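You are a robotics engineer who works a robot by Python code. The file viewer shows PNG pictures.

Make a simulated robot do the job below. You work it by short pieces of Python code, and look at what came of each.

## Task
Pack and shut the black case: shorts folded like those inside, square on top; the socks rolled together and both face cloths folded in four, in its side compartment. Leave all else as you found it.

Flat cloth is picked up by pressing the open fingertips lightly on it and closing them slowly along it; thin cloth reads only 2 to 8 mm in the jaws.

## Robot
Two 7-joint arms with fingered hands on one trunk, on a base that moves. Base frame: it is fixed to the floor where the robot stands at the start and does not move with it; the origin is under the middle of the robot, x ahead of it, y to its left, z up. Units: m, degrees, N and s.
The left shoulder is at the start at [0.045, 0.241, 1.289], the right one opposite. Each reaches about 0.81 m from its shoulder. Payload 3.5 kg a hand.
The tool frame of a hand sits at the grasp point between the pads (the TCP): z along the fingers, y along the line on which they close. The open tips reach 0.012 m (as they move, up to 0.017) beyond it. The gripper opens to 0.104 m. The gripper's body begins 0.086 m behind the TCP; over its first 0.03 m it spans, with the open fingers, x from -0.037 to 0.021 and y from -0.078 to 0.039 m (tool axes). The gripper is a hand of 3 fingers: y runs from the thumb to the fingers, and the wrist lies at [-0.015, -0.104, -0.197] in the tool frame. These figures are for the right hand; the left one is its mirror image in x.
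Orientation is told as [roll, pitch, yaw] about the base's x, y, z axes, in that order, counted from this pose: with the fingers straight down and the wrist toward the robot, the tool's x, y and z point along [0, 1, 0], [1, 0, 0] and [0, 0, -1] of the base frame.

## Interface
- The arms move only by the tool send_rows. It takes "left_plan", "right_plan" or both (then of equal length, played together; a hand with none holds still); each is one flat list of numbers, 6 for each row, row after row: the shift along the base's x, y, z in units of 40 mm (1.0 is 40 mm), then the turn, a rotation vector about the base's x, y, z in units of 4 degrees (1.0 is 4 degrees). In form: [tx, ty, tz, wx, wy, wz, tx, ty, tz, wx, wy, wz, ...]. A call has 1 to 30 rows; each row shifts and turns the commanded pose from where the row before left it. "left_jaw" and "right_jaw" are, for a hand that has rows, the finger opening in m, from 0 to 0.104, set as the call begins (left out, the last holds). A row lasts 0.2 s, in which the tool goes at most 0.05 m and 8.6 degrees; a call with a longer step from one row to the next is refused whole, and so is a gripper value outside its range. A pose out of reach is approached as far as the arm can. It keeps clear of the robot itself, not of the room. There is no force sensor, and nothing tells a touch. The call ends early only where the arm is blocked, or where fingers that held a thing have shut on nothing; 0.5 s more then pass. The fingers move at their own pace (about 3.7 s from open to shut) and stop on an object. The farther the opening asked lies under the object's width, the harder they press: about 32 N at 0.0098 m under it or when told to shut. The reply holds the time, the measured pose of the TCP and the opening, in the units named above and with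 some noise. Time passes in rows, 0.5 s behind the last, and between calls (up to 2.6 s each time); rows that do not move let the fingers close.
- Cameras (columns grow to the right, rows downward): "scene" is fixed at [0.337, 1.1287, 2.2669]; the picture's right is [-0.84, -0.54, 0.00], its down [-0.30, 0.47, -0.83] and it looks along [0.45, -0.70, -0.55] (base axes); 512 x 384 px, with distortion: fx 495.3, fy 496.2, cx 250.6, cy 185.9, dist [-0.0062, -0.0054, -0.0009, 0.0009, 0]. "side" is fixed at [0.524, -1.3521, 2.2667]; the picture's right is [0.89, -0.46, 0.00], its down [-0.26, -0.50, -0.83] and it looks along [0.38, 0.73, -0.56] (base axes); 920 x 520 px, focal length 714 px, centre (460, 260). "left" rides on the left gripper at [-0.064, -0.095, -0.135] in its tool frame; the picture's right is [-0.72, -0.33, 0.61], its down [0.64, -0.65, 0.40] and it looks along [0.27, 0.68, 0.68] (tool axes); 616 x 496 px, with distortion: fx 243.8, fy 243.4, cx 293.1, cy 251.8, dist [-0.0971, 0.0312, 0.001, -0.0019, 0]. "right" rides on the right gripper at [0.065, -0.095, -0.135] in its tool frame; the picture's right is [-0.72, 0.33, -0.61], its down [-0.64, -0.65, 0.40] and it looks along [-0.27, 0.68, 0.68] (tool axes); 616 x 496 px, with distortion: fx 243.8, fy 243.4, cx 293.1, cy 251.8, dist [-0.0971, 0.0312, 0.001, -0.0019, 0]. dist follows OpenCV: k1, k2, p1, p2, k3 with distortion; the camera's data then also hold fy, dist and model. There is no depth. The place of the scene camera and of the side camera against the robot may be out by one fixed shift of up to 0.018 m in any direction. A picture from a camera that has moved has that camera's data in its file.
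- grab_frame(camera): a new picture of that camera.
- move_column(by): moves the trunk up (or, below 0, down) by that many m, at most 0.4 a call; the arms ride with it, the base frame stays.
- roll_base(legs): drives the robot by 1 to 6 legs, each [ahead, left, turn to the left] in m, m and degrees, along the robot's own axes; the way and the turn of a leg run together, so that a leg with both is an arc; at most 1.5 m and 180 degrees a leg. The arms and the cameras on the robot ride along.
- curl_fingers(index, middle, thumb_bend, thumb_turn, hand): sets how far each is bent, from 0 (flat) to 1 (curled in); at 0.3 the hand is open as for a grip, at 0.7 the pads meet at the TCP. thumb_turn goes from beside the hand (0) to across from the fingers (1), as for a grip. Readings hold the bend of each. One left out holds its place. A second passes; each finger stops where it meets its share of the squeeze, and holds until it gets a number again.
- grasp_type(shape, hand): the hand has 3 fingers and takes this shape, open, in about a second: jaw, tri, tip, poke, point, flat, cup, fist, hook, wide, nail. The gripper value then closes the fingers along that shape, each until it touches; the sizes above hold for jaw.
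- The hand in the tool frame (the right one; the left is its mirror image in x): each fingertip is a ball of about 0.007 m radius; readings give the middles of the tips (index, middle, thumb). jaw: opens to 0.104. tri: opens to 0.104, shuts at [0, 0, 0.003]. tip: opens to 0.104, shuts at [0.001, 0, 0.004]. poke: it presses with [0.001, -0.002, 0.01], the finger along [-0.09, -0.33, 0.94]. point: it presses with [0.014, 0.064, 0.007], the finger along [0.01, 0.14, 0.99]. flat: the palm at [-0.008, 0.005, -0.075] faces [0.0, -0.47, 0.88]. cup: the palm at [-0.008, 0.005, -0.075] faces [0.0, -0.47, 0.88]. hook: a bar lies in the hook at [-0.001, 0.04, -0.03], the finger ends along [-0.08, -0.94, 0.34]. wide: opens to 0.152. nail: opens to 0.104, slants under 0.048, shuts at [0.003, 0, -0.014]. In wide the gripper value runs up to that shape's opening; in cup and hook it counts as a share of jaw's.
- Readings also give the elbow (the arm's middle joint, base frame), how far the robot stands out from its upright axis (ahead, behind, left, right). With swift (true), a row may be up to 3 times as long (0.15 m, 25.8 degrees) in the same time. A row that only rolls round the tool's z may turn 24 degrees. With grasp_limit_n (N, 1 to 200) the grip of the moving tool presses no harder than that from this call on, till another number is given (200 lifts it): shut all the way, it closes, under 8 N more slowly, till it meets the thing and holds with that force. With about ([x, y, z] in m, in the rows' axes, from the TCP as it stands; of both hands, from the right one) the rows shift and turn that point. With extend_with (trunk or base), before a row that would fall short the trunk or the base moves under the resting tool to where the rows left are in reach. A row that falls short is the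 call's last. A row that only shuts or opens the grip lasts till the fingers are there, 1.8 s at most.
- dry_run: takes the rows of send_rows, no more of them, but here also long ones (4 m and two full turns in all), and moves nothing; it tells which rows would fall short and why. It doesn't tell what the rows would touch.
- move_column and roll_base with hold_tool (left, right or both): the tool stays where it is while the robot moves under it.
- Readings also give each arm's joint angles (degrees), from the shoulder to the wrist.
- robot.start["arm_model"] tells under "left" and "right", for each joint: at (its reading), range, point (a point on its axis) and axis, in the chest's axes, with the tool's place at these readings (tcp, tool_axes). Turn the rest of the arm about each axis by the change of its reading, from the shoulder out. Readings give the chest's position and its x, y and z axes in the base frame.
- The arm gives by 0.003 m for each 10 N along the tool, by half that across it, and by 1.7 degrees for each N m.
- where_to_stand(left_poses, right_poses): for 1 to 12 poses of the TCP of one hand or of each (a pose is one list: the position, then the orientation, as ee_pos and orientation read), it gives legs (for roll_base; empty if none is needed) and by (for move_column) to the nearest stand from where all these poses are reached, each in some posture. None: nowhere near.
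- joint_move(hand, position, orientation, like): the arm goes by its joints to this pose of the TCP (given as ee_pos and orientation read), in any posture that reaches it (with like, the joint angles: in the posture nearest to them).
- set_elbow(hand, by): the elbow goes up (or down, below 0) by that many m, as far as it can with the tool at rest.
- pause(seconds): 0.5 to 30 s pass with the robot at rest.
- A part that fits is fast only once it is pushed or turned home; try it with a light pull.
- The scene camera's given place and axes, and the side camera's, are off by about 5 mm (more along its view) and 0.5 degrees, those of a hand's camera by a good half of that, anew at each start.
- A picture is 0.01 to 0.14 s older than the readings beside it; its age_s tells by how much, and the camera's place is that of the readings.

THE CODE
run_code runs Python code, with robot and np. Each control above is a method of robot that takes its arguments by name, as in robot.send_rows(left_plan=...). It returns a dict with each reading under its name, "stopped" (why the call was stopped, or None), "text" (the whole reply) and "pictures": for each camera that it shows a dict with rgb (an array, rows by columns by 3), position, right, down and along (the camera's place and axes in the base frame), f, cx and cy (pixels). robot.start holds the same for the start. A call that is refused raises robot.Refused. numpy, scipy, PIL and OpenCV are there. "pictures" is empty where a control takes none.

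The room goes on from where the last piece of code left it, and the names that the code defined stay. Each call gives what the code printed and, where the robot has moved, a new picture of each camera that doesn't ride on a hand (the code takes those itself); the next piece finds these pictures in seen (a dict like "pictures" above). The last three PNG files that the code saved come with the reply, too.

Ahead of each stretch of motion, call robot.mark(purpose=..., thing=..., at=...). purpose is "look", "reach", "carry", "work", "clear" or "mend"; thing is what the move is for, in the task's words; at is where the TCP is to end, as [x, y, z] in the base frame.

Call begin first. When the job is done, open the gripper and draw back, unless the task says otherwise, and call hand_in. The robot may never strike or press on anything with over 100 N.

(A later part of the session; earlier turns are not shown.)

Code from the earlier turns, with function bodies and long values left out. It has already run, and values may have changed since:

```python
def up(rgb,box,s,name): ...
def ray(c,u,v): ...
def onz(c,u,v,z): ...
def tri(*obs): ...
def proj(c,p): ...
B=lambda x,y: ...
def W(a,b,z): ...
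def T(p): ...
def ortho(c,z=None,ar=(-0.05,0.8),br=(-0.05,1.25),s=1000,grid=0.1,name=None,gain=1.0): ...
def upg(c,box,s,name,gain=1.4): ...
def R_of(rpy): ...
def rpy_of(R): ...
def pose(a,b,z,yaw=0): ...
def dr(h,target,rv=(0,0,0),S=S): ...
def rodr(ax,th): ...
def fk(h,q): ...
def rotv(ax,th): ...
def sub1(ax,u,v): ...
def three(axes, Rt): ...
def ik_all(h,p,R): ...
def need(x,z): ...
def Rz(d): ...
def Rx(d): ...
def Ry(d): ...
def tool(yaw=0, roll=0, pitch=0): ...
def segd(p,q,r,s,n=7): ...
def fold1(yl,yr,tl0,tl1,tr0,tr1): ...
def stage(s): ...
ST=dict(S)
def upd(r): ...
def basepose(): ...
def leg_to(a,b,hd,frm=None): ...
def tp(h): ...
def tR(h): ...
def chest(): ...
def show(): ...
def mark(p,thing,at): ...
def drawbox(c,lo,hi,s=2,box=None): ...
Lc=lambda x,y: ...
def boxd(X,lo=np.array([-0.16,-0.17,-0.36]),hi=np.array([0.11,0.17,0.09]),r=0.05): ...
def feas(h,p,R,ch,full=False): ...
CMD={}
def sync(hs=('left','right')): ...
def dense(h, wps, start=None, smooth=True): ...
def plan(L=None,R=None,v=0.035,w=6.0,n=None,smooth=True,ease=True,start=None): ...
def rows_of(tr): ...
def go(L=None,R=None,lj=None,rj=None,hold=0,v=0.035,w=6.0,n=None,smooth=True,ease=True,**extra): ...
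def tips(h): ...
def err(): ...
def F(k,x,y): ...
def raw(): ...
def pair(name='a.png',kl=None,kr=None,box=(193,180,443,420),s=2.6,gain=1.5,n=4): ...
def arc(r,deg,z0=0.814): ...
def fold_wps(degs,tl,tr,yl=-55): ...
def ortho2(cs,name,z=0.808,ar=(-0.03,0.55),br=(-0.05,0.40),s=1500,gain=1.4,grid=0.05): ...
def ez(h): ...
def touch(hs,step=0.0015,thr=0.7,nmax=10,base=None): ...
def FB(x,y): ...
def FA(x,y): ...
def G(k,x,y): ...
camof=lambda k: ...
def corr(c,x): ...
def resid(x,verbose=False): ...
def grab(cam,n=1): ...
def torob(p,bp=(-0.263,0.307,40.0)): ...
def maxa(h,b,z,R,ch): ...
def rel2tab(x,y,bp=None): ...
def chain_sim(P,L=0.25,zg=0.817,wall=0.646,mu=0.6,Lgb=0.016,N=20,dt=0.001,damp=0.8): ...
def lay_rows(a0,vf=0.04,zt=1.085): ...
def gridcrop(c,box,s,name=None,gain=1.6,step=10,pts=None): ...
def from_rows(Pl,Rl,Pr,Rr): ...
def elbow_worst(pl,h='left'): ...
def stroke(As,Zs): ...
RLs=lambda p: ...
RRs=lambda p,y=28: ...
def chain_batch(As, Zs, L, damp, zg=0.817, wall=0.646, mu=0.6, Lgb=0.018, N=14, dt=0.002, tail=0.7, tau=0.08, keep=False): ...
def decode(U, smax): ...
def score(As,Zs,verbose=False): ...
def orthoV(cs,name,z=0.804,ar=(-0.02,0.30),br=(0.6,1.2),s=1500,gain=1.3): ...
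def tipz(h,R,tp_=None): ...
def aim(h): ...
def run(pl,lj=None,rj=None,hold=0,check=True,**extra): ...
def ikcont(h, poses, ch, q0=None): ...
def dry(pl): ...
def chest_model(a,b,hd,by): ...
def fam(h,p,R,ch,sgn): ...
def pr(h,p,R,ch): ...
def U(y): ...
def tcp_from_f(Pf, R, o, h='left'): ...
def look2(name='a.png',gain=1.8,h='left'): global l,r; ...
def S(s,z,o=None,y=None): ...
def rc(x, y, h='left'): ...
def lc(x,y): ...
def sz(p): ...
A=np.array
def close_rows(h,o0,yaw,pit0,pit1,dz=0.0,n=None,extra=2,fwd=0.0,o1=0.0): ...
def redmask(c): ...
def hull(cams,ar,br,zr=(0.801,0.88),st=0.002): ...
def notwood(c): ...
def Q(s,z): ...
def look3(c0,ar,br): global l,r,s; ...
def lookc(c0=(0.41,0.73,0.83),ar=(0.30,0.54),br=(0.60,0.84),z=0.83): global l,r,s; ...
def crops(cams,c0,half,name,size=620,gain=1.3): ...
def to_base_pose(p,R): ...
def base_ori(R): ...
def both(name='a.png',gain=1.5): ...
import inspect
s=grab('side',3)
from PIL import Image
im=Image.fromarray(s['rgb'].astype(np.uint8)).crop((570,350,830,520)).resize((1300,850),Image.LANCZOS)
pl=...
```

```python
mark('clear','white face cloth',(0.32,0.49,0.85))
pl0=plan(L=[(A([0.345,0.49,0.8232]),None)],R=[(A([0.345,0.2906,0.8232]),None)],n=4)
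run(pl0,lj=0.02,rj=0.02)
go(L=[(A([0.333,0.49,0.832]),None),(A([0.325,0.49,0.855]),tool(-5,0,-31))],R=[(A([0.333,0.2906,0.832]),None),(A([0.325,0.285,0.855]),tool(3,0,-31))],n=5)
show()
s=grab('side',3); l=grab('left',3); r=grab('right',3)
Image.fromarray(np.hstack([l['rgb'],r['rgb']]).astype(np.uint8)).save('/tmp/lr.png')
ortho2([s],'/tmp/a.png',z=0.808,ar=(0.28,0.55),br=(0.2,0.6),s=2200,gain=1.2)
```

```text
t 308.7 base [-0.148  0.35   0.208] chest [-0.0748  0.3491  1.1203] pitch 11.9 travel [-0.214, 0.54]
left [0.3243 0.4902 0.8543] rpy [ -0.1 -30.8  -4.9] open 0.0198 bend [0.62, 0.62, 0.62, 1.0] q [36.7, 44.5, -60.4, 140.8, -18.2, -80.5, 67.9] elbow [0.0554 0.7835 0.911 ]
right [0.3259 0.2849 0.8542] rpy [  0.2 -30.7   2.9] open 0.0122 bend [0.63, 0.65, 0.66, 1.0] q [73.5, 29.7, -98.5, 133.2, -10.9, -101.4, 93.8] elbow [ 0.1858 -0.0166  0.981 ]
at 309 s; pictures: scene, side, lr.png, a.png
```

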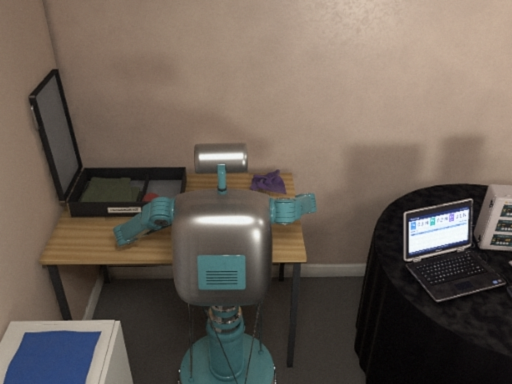

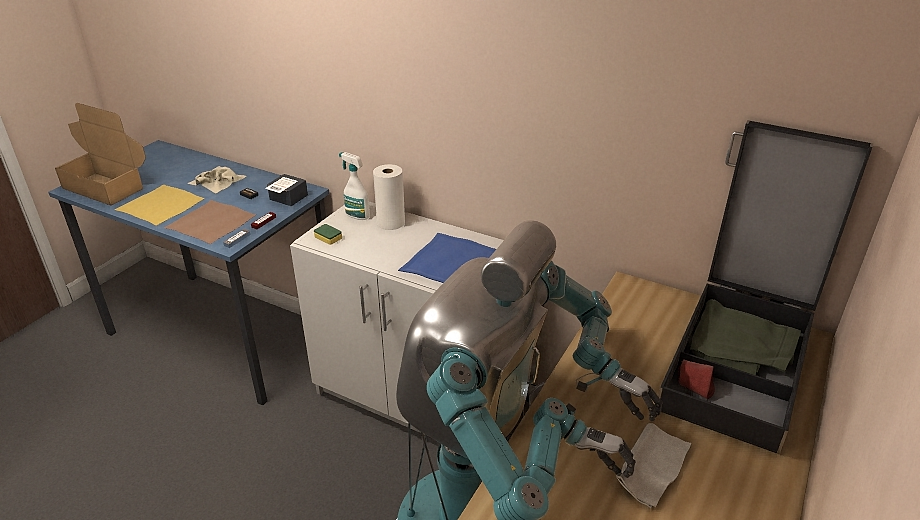

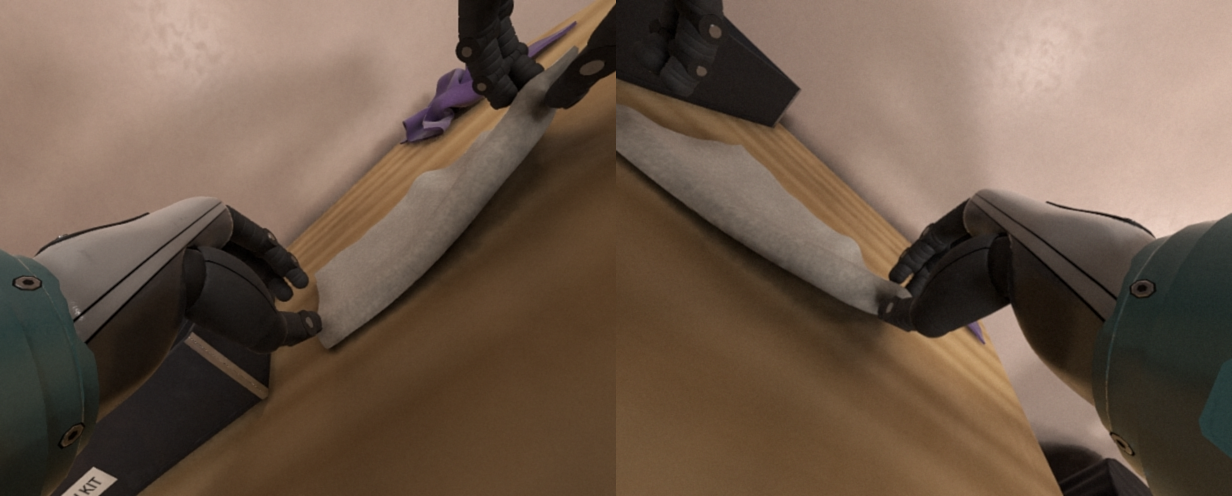

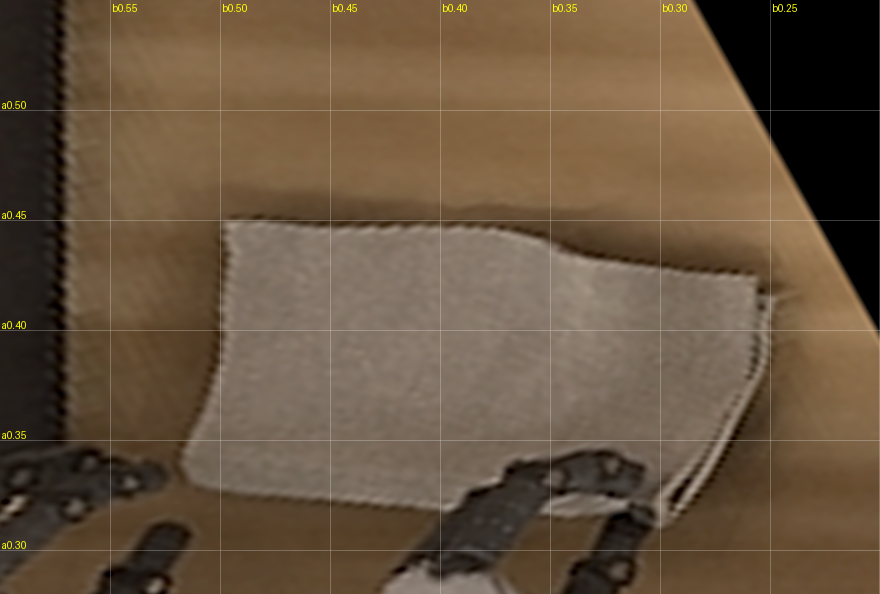

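```python
a1=gridcrop(r,(200,220,360,360),5,name='/tmp/a.png',gain=1.8)
a2=gridcrop(l,(440,0,616,150),5,name='/tmp/b.png',gain=1.8)
print(tips('right'))
print(ST['right'] if 'right' in ST else ST.keys())
```

```text
[[0.3412 0.2916 0.8587]
 [0.3401 0.2745 0.8576]
 [0.3163 0.2842 0.8448]]
dict_keys(['stopped', 'text', 'clock', 'left_ee_pos', 'left_orientation', 'left_opening', 'left_shape', 'left_bend', 'left_fingertips', 'left_joint angles', 'left_elbow', 'right_ee_pos', 'right_orientation', 'right_opening', 'right_shape', 'right_bend', 'right_fingertips', 'right_joint angles', 'right_elbow', 'trunk travel left (down, up)', 'robot x, y, heading', 'stands out', 'chest position', 'chest axes', 'pictures', 'arm_model', "left joints allow a turn about the tool's z of", "right joints allow a turn about the tool's z of"])
at 309 s; pictures: a.png, b.png
```

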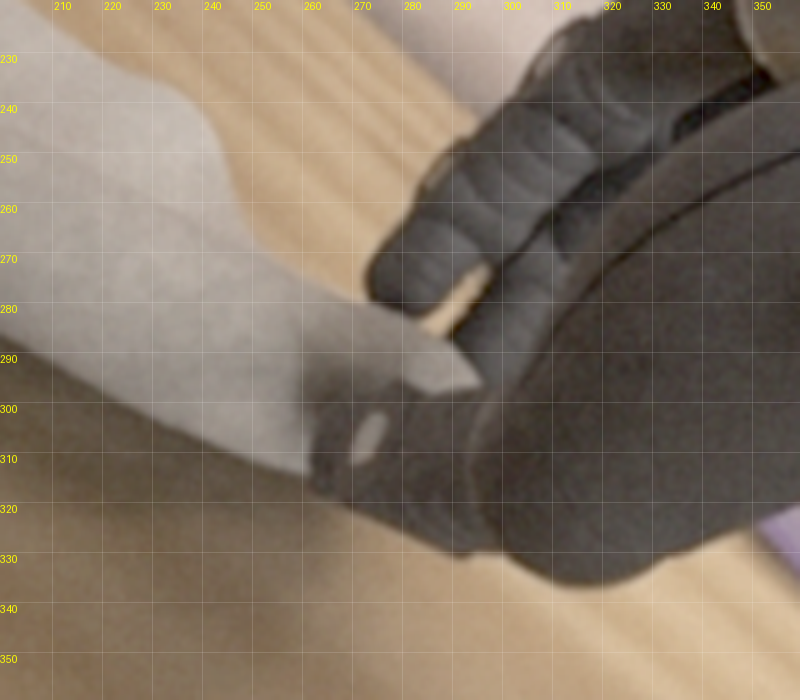

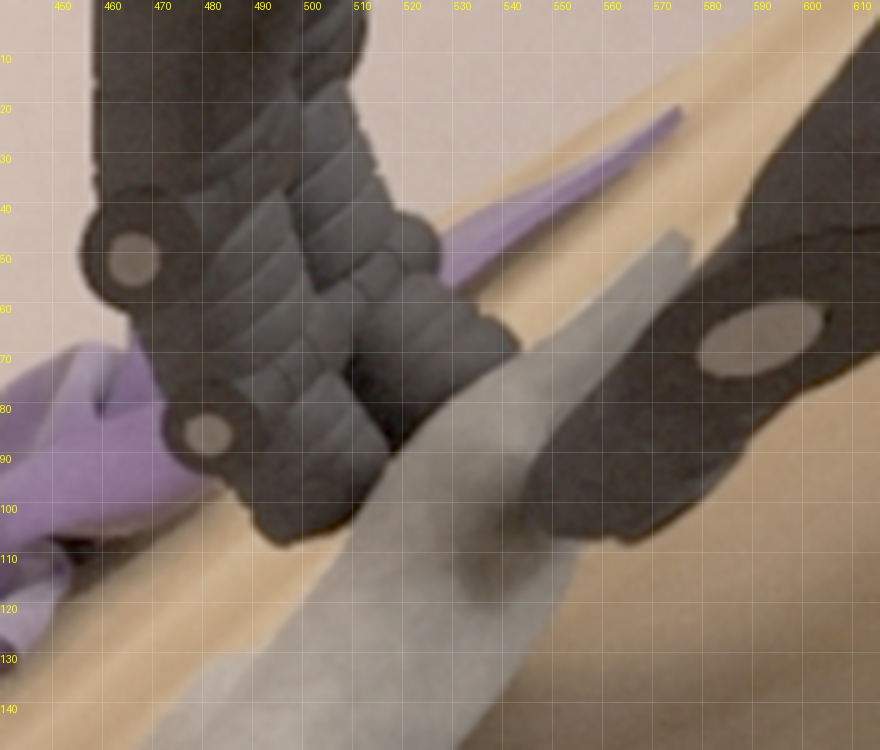

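```python
mark('clear','white face cloth',(0.32,0.283,0.84))
go(R=[(A([0.322,0.283,0.84]),tool(3,0,-20))],rj=0.05,n=5,hold=2)
show()
s=grab('side',3); l=grab('left',3); r=grab('right',3)
Image.fromarray(np.hstack([l['rgb'],r['rgb']]).astype(np.uint8)).save('/tmp/lr.png')
ortho2([s],'/tmp/a.png',z=0.808,ar=(0.28,0.55),br=(0.2,0.6),s=2200,gain=1.2)
```

```text
t 310.2 base [-0.148  0.35   0.208] chest [-0.0747  0.349   1.12  ] pitch 11.9 travel [-0.214, 0.54]
left [0.3243 0.49   0.8544] rpy [ -0.1 -30.8  -4.9] open 0.0198 bend [0.62, 0.62, 0.62, 1.0] q [36.7, 44.5, -60.4, 140.8, -18.3, -80.6, 67.9] elbow [0.0554 0.7835 0.911 ]
right [0.3227 0.2826 0.8387] rpy [ -0.1 -19.5   3. ] open 0.0492 bend [0.51, 0.51, 0.51, 1.0] q [74.6, 30.4, -93.1, 131.7, 4.6, -98.6, 91.9] elbow [ 0.1886 -0.0196  0.989 ]
at 310 s; pictures: scene, side, lr.png, a.png
```

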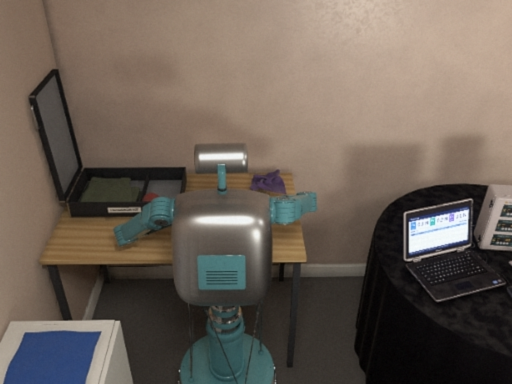

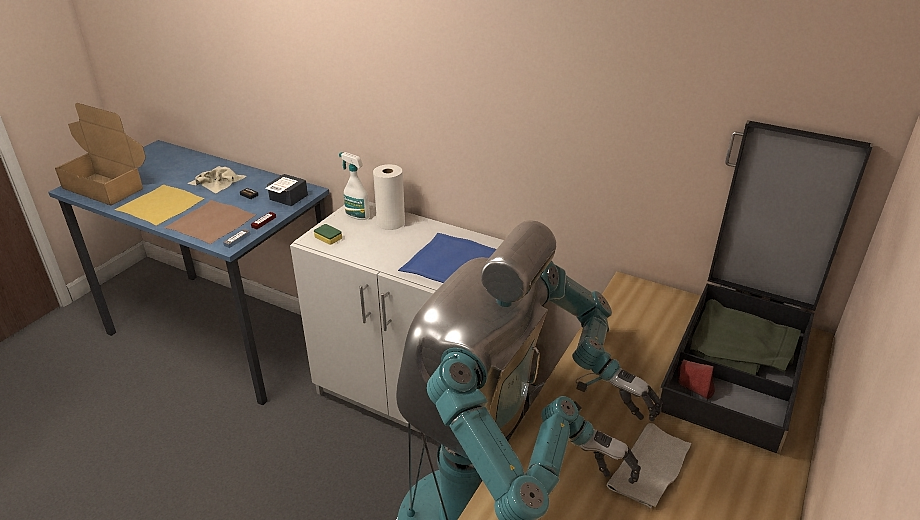

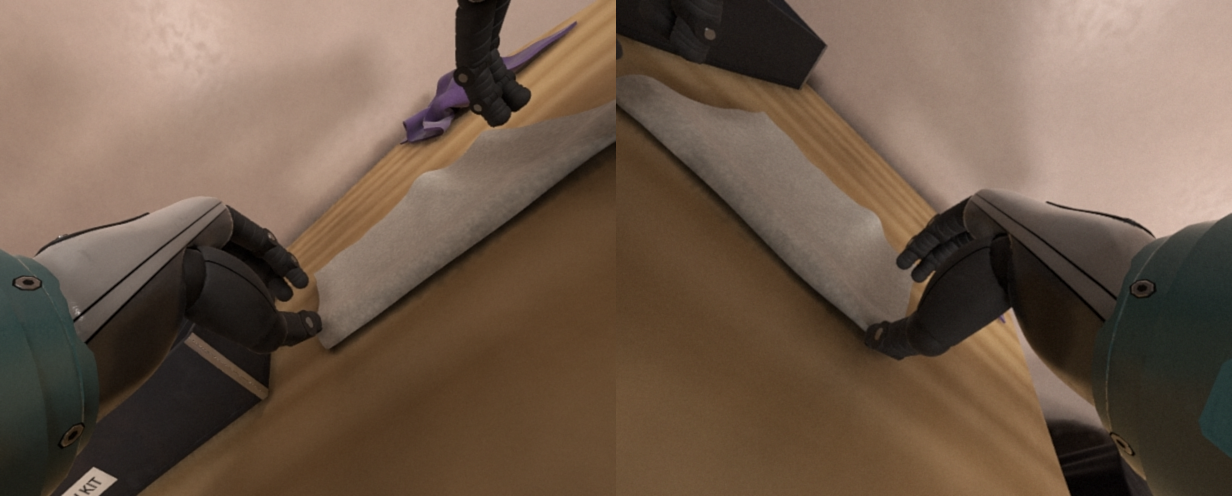

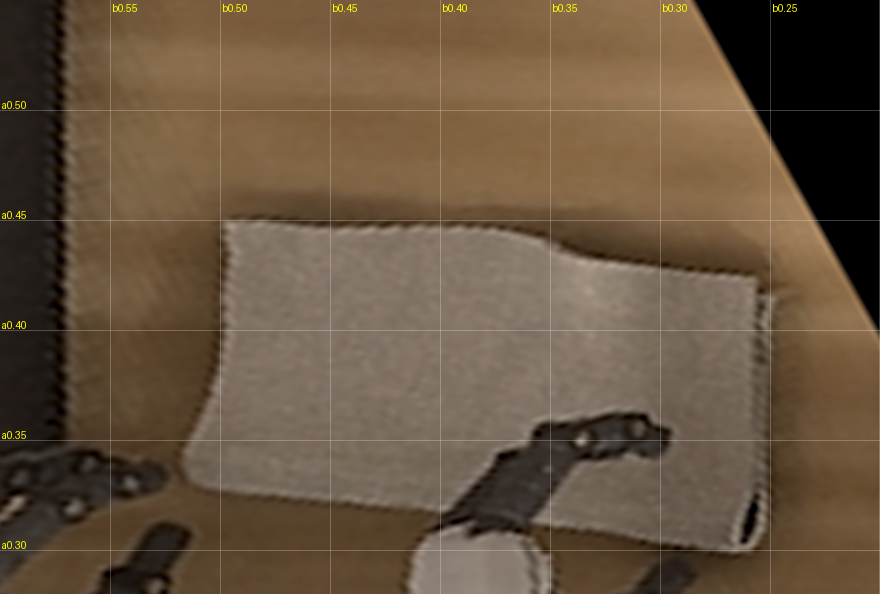

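```python
pl=plan(L=[(A([0.332,0.485,0.87]),tool(-18,0,-24)),(A([0.35,0.44,0.88]),tool(-55,0,-11)),(A([0.369,0.378,0.85]),tool(-96,0,-1))],
        R=[(A([0.33,0.255,0.885]),tool(3,0,-19)),(A([0.385,0.17,0.92]),tool(2,0,-15)),(A([0.46,0.09,0.93]),tool(0,0,-10))],v=0.035,w=7.0)
d=dry(pl); print(d)
if 'every row' in str(d) or d is None:
    mark('reach','white face cloth',(0.369,0.378,0.85))
    run(pl,lj=0.05,rj=0.05)
    show()
    s=grab('side',3); l=grab('left',3); r=grab('right',3)
    Image.fromarray(np.hstack([l['rgb'],r['rgb']]).astype(np.uint8)).save('/tmp/lr.png')
    ortho2([s,l],'/tmp/a.png',z=0.81,ar=(0.25,0.50),br=(0.2,0.56),s=2000,gain=1.3)
```

```text
every row is in reach
t 314.1 base [-0.148  0.35   0.208] chest [-0.075   0.349   1.1209] pitch 11.9 travel [-0.214, 0.54]
left [0.3685 0.3785 0.8489] rpy [ -0.1  -0.7 -95.9] open 0.0482 bend [0.51, 0.51, 0.53, 1.0] q [79.4, 25.0, -69.6, 84.5, 94.3, -69.8, -44.4] elbow [0.2114 0.6933 1.017 ]
right [0.4608 0.0895 0.929 ] rpy [ 0.1 -9.6  0.1] open 0.0492 bend [0.51, 0.51, 0.51, 1.0] q [88.7, 56.3, -75.3, 109.6, 46.2, -67.9, 57.7] elbow [ 0.1321 -0.1271  1.08  ]
at 314 s; pictures: scene, side, lr.png, a.png
```

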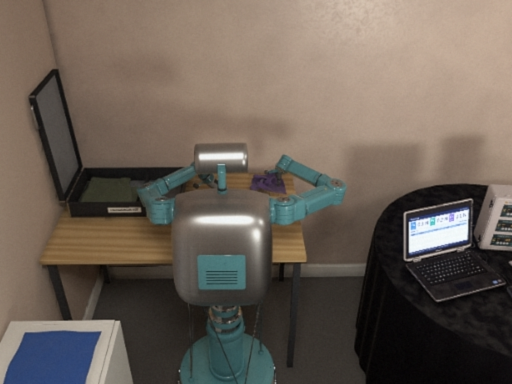

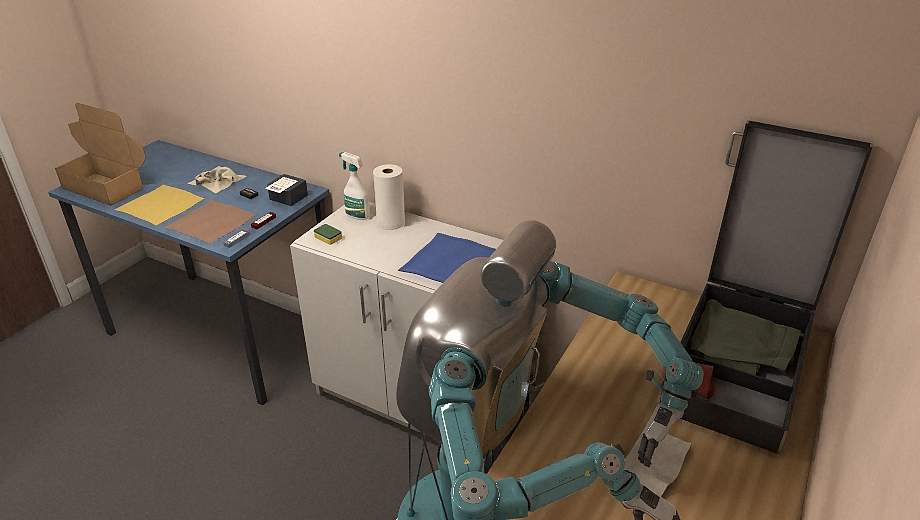

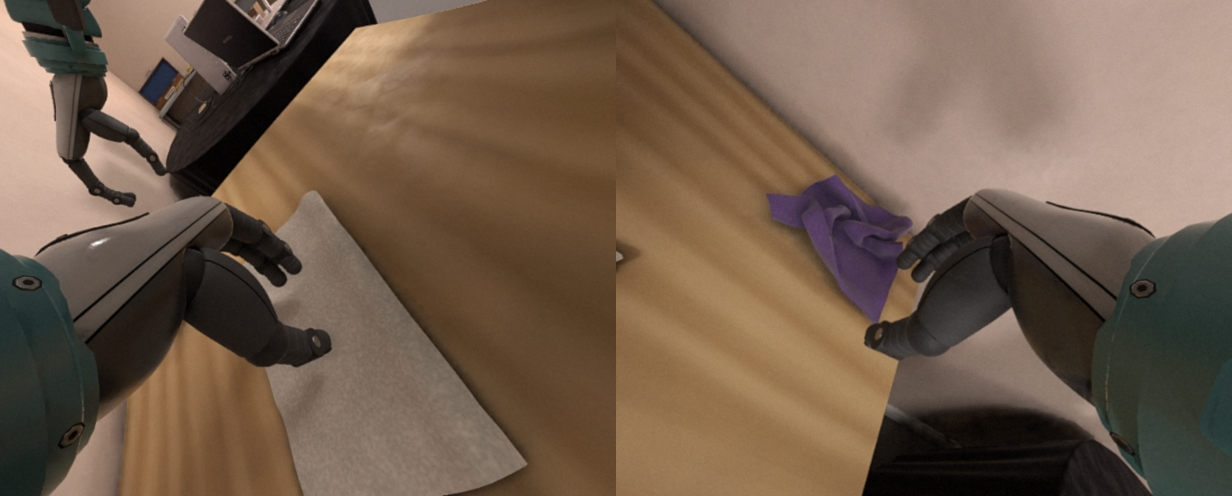

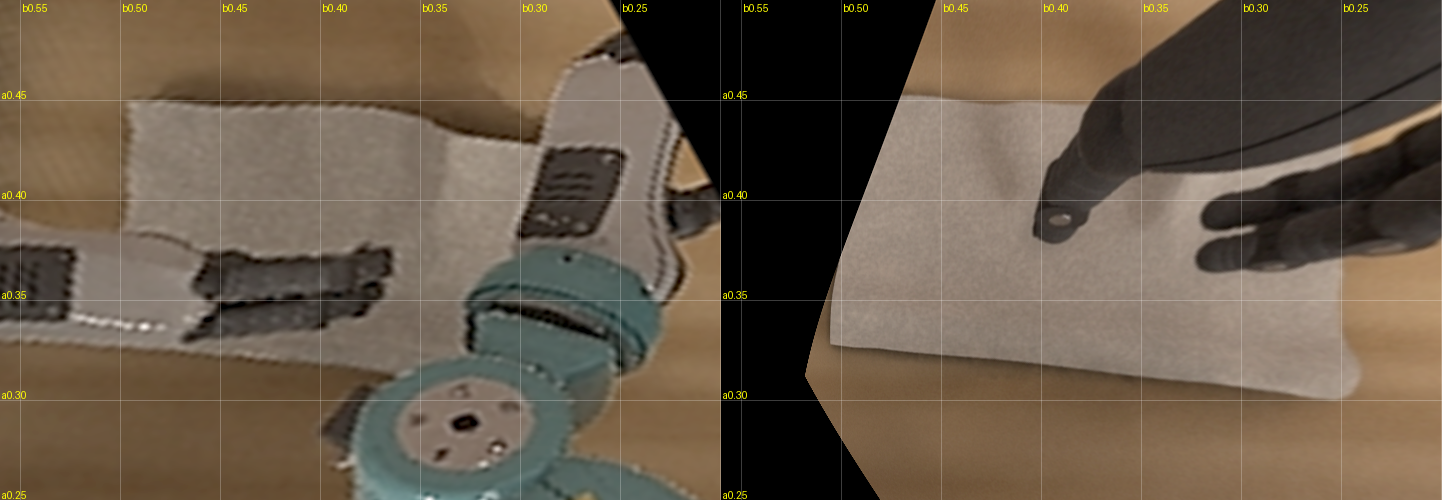

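```python
print(tips('left'), tp('left'))
mark('reach','white face cloth',(0.371,0.377,0.816))
go(L=[(A([0.371,0.377,0.8215]),tool(-96,0,-1))],n=3)
go(L=[(A([0.371,0.377,0.8155]),tool(-96,0,-1))],n=2)
show(); print(tips('left'), ez('left'))
l=grab('left',3)
gridcrop(l,(200,200,440,420),4,name='/tmp/a.png',gain=1.5)
```

```text
[[0.3591 0.3476 0.8451]
 [0.3759 0.3456 0.8448]
 [0.3722 0.4116 0.8461]] [0.3685 0.3785 0.8489]
t 315.9 base [-0.148  0.35   0.208] chest [-0.0755  0.3491  1.1211] pitch 11.8 travel [-0.214, 0.54]
left [0.3706 0.3772 0.8169] rpy [ -0.1  -1.  -95.8] open 0.0485 bend [0.51, 0.51, 0.53, 1.0] q [76.2, 24.0, -70.2, 81.6, 92.9, -67.5, -47.7] elbow [0.2068 0.688  1.002 ]
right [0.4603 0.0893 0.9291] rpy [ 0.  -9.7  0. ] open 0.0492 bend [0.51, 0.51, 0.51, 1.0] q [88.6, 56.4, -75.3, 109.6, 46.1, -67.9, 57.8] elbow [ 0.1313 -0.1266  1.08  ]
[[0.3613 0.3463 0.8133]
 [0.3782 0.3443 0.8129]
 [0.3743 0.4103 0.8139]] 1.3999999999999568
at 316 s; pictures: scene, side, a.png
```

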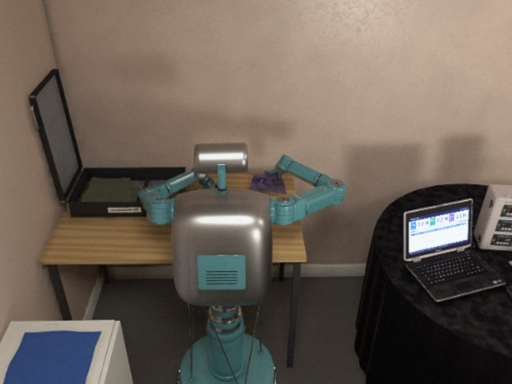

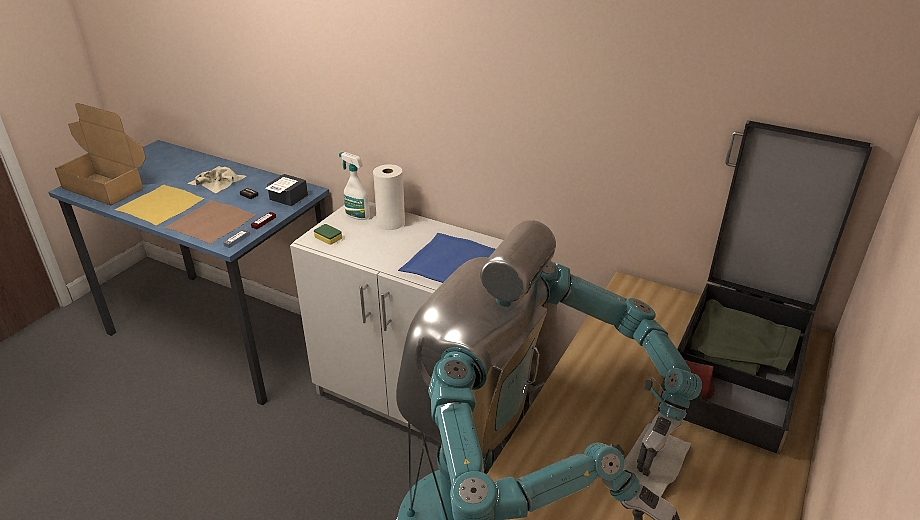

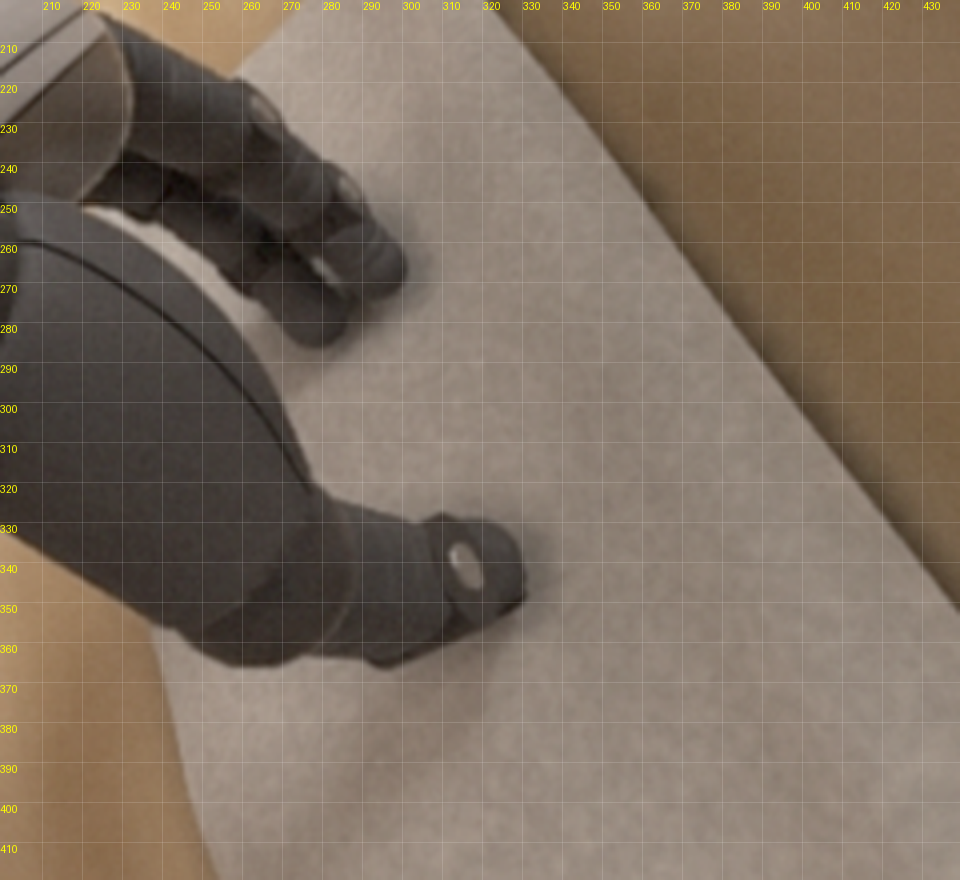

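```python
mark('work','white face cloth',(0.371,0.377,0.816))
go(L=[(A([0.371,0.377,0.8155]),tool(-96,0,-1))],n=10,lj=0.0)
show(); print(tips('left'), ez('left'))
l=grab('left',3); r=grab('right',3); s=grab('side',3)
gridcrop(l,(180,160,480,460),3,name='/tmp/a.png',gain=1.5,step=20)
ortho2([s,l],'/tmp/b.png',z=0.81,ar=(0.25,0.50),br=(0.2,0.56),s=2000,gain=1.3)
```

```text
t 320.2 base [-0.148  0.35   0.208] chest [-0.0755  0.349   1.121 ] pitch 11.8 travel [-0.214, 0.54]
left [0.371  0.3765 0.8183] rpy [  0.   -1.1 -95.7] open 0.0 bend [0.7, 0.71, 0.66, 1.0] q [76.3, 24.0, -70.2, 81.7, 92.9, -67.5, -47.6] elbow [0.2068 0.688  1.002 ]
right [0.4603 0.0893 0.9291] rpy [ 0.  -9.7  0. ] open 0.0492 bend [0.51, 0.51, 0.51, 1.0] q [88.6, 56.4, -75.3, 109.6, 46.1, -67.9, 57.8] elbow [ 0.1313 -0.1266  1.08  ]
[[0.3647 0.374  0.8153]
 [0.3813 0.3717 0.8136]
 [0.3725 0.392  0.8144]] 2.8000000000000247
at 320 s; pictures: scene, side, a.png, b.png
```

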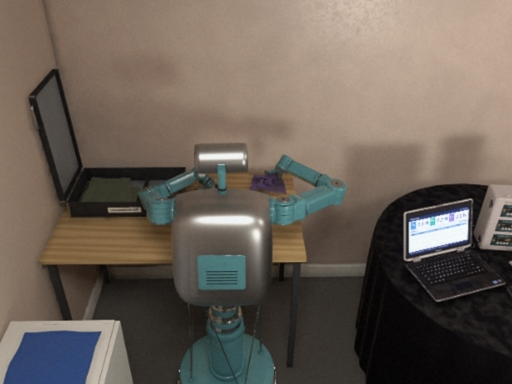

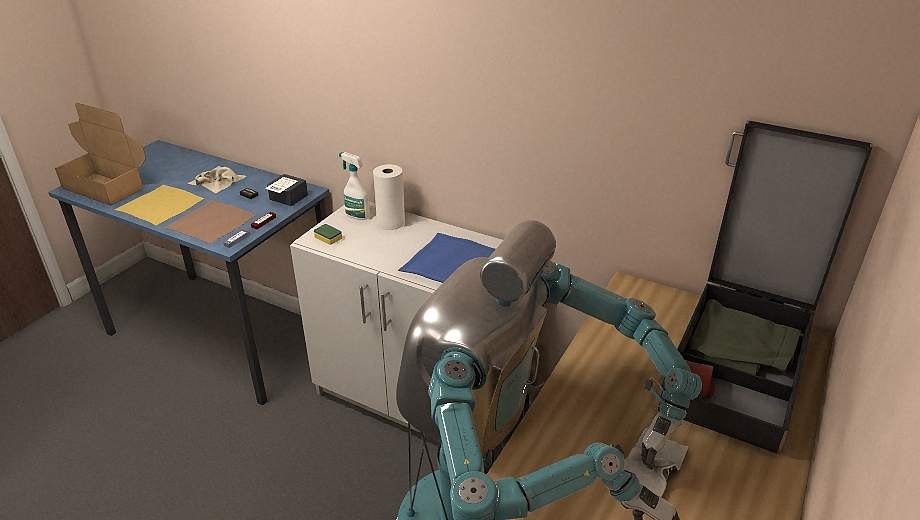

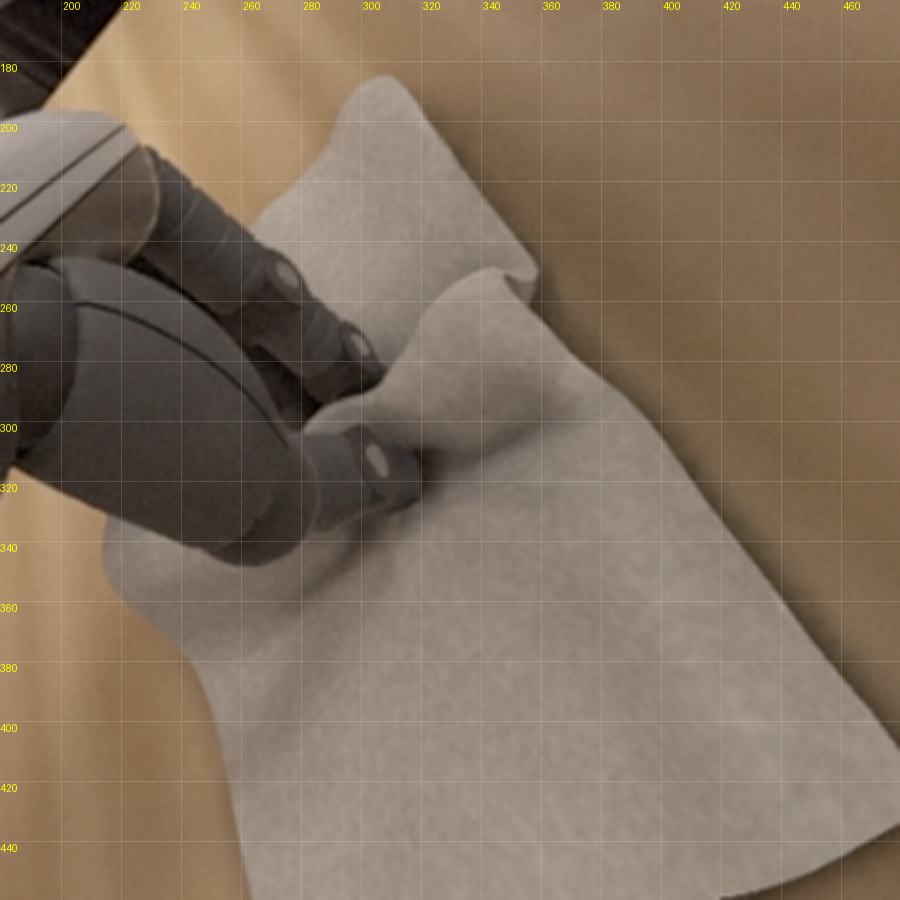

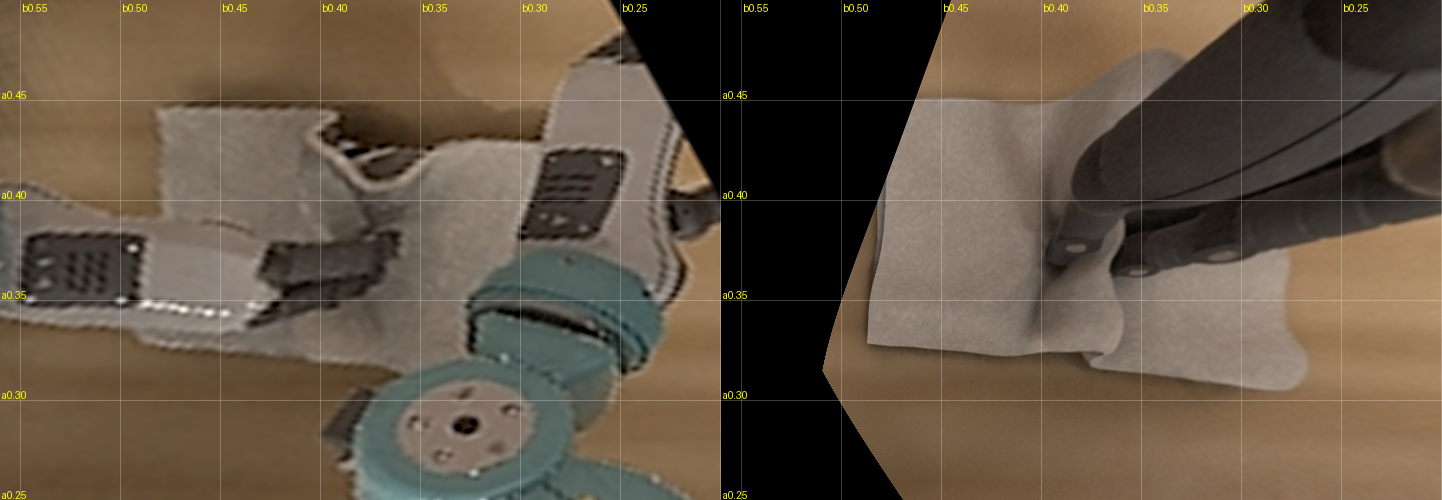

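```python
mark('work','white face cloth',(0.371,0.377,0.90))
go(L=[(A([0.371,0.377,0.885]),tool(-96,0,-1))],n=7)
show(); print(tips('left'))
l=grab('left',3); r=grab('right',3); s=grab('side',3)
gridcrop(l,(180,160,480,460),3,name='/tmp/a.png',gain=1.5,step=20)
Image.fromarray(s['rgb'].astype(np.uint8)).crop((590,390,750,520)).resize((960,780),Image.LANCZOS).save('/tmp/b.png')
Image.fromarray(r['rgb'].astype(np.uint8)).save('/tmp/c.png')
```

```text
t 322.1 base [-0.148  0.35   0.208] chest [-0.075   0.3491  1.1207] pitch 11.9 travel [-0.214, 0.54]
left [0.3705 0.3771 0.884 ] rpy [ -0.1  -0.9 -95.8] open 0.0 bend [0.7, 0.71, 0.66, 1.0] q [82.8, 24.9, -68.3, 85.2, 96.3, -72.5, -42.0] elbow [0.2167 0.6923 1.034 ]
right [0.4607 0.0894 0.9289] rpy [ 0.  -9.7  0. ] open 0.0492 bend [0.51, 0.51, 0.51, 1.0] q [88.7, 56.4, -75.3, 109.6, 46.1, -67.9, 57.8] elbow [ 0.1321 -0.1271  1.08  ]
[[0.3642 0.3746 0.881 ]
 [0.3807 0.3723 0.8792]
 [0.3719 0.3926 0.8802]]
at 322 s; pictures: scene, side, a.png, b.png, c.png
```

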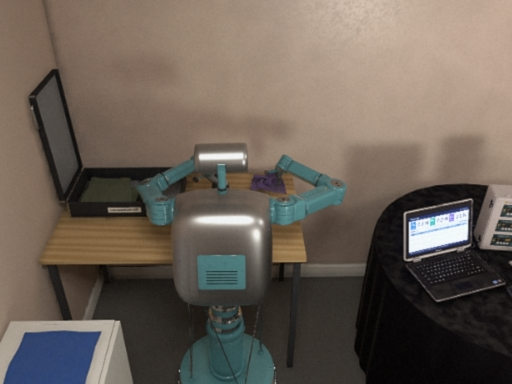

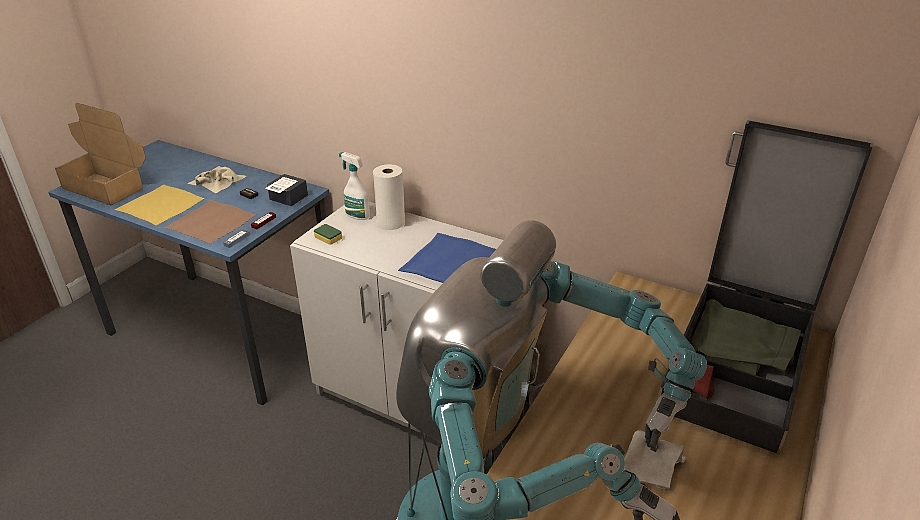

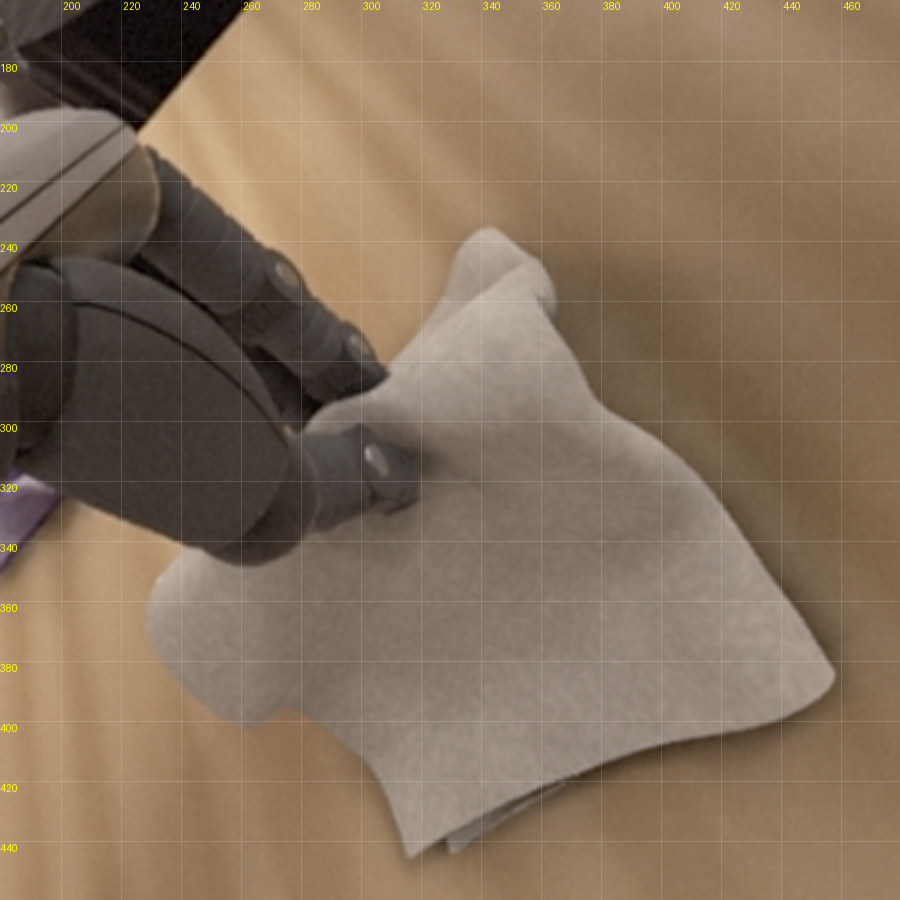

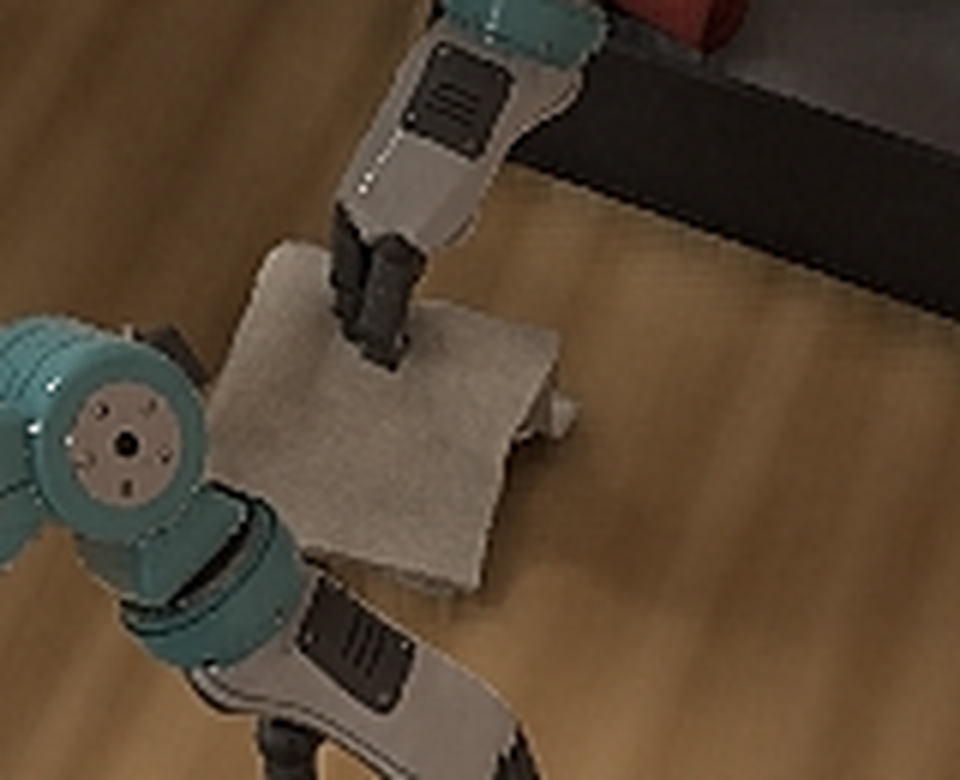

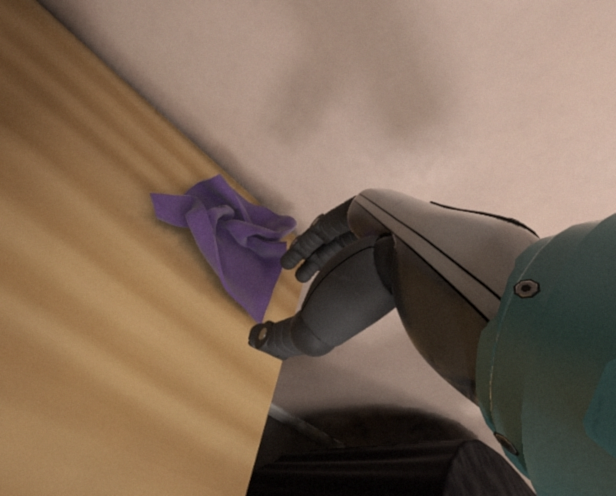

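```python
pl=plan(L=[(A([0.375,0.38,0.96]),tool(-94,0,-1)),(A([0.42,0.45,1.03]),tool(-68,0,-5)),(A([0.50,0.58,1.04]),tool(-30,0,-13)),(A([0.565,0.677,1.025]),tool(0,0,-20))],v=0.03,w=6.0)
d=dry(pl); print(d, elbow_worst(pl).max())
pl2=plan(L=[(A([0.575,0.677,0.95]),tool(0,0,-20)),(A([0.49,0.677,0.835]),tool(0,0,-22))],start={'left':(A([0.565,0.677,1.025]),tool(0,0,-20))}) if False else None
ch=chest()
for p,R in [((0.565,0.677,1.025),tool(0,0,-20)),((0.60,0.677,0.94),tool(0,0,-20)),((0.55,0.677,0.88),tool(0,0,-22)),((0.49,0.677,0.835),tool(0,0,-20))]:
    try: print(p, feas('left',A(p),R,ch))
    except Exception as e: print('err',e)
```

```text
every row is in reach 0.816
(0.565, 0.677, 1.025) (np.float64(60.04686441559039), np.float64(0.46986483906907894))
(0.6, 0.677, 0.94) (np.float64(68.5965264498196), np.float64(0.501193020459489))
(0.55, 0.677, 0.88) (np.float64(55.61894327329037), np.float64(0.45620848333887104))
(0.49, 0.677, 0.835) (np.float64(43.378677681905174), np.float64(0.41499589312435625))
at 322 s; pictures: scene, side
```

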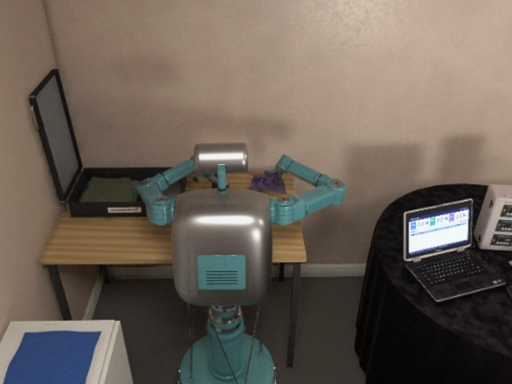

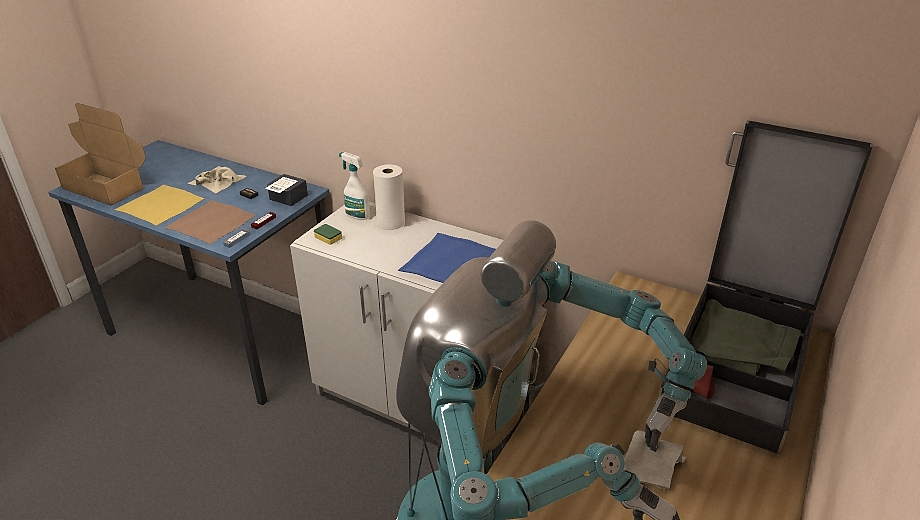

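```python
mark('carry','white face cloth',(0.565,0.677,1.025))
run(pl)
show(); print(tips('left'))
l=grab('left',3); s=grab('side',3); sc=grab('scene',3)
gridcrop(l,(180,160,480,460),3,name='/tmp/a.png',gain=1.5,step=20)
gridcrop(s,(680,300,820,450),6,name='/tmp/b.png',gain=1.3,step=10)
gridcrop(sc,(110,120,220,230),8,name='/tmp/c.png',gain=1.3,step=10)
```

```text
t 327.3 base [-0.148  0.35   0.208] chest [-0.0748  0.3491  1.1204] pitch 11.9 travel [-0.214, 0.54]
left [0.564  0.6776 1.024 ] rpy [ -0.1 -20.1   0.3] open 0.0 bend [0.71, 0.68, 0.66, 1.0] q [92.3, 50.5, -64.2, 84.4, 51.0, -58.8, 35.6] elbow [0.1555 0.8057 1.093 ]
right [0.4607 0.0894 0.9288] rpy [ 0.  -9.7  0. ] open 0.0492 bend [0.51, 0.51, 0.51, 1.0] q [88.7, 56.4, -75.3, 109.7, 46.2, -68.0, 57.8] elbow [ 0.1321 -0.1271  1.08  ]
[[0.5642 0.672  1.021 ]
 [0.5721 0.6897 1.0193]
 [0.5515 0.6869 1.0162]]
at 328 s; pictures: scene, side, a.png, b.png, c.png
```

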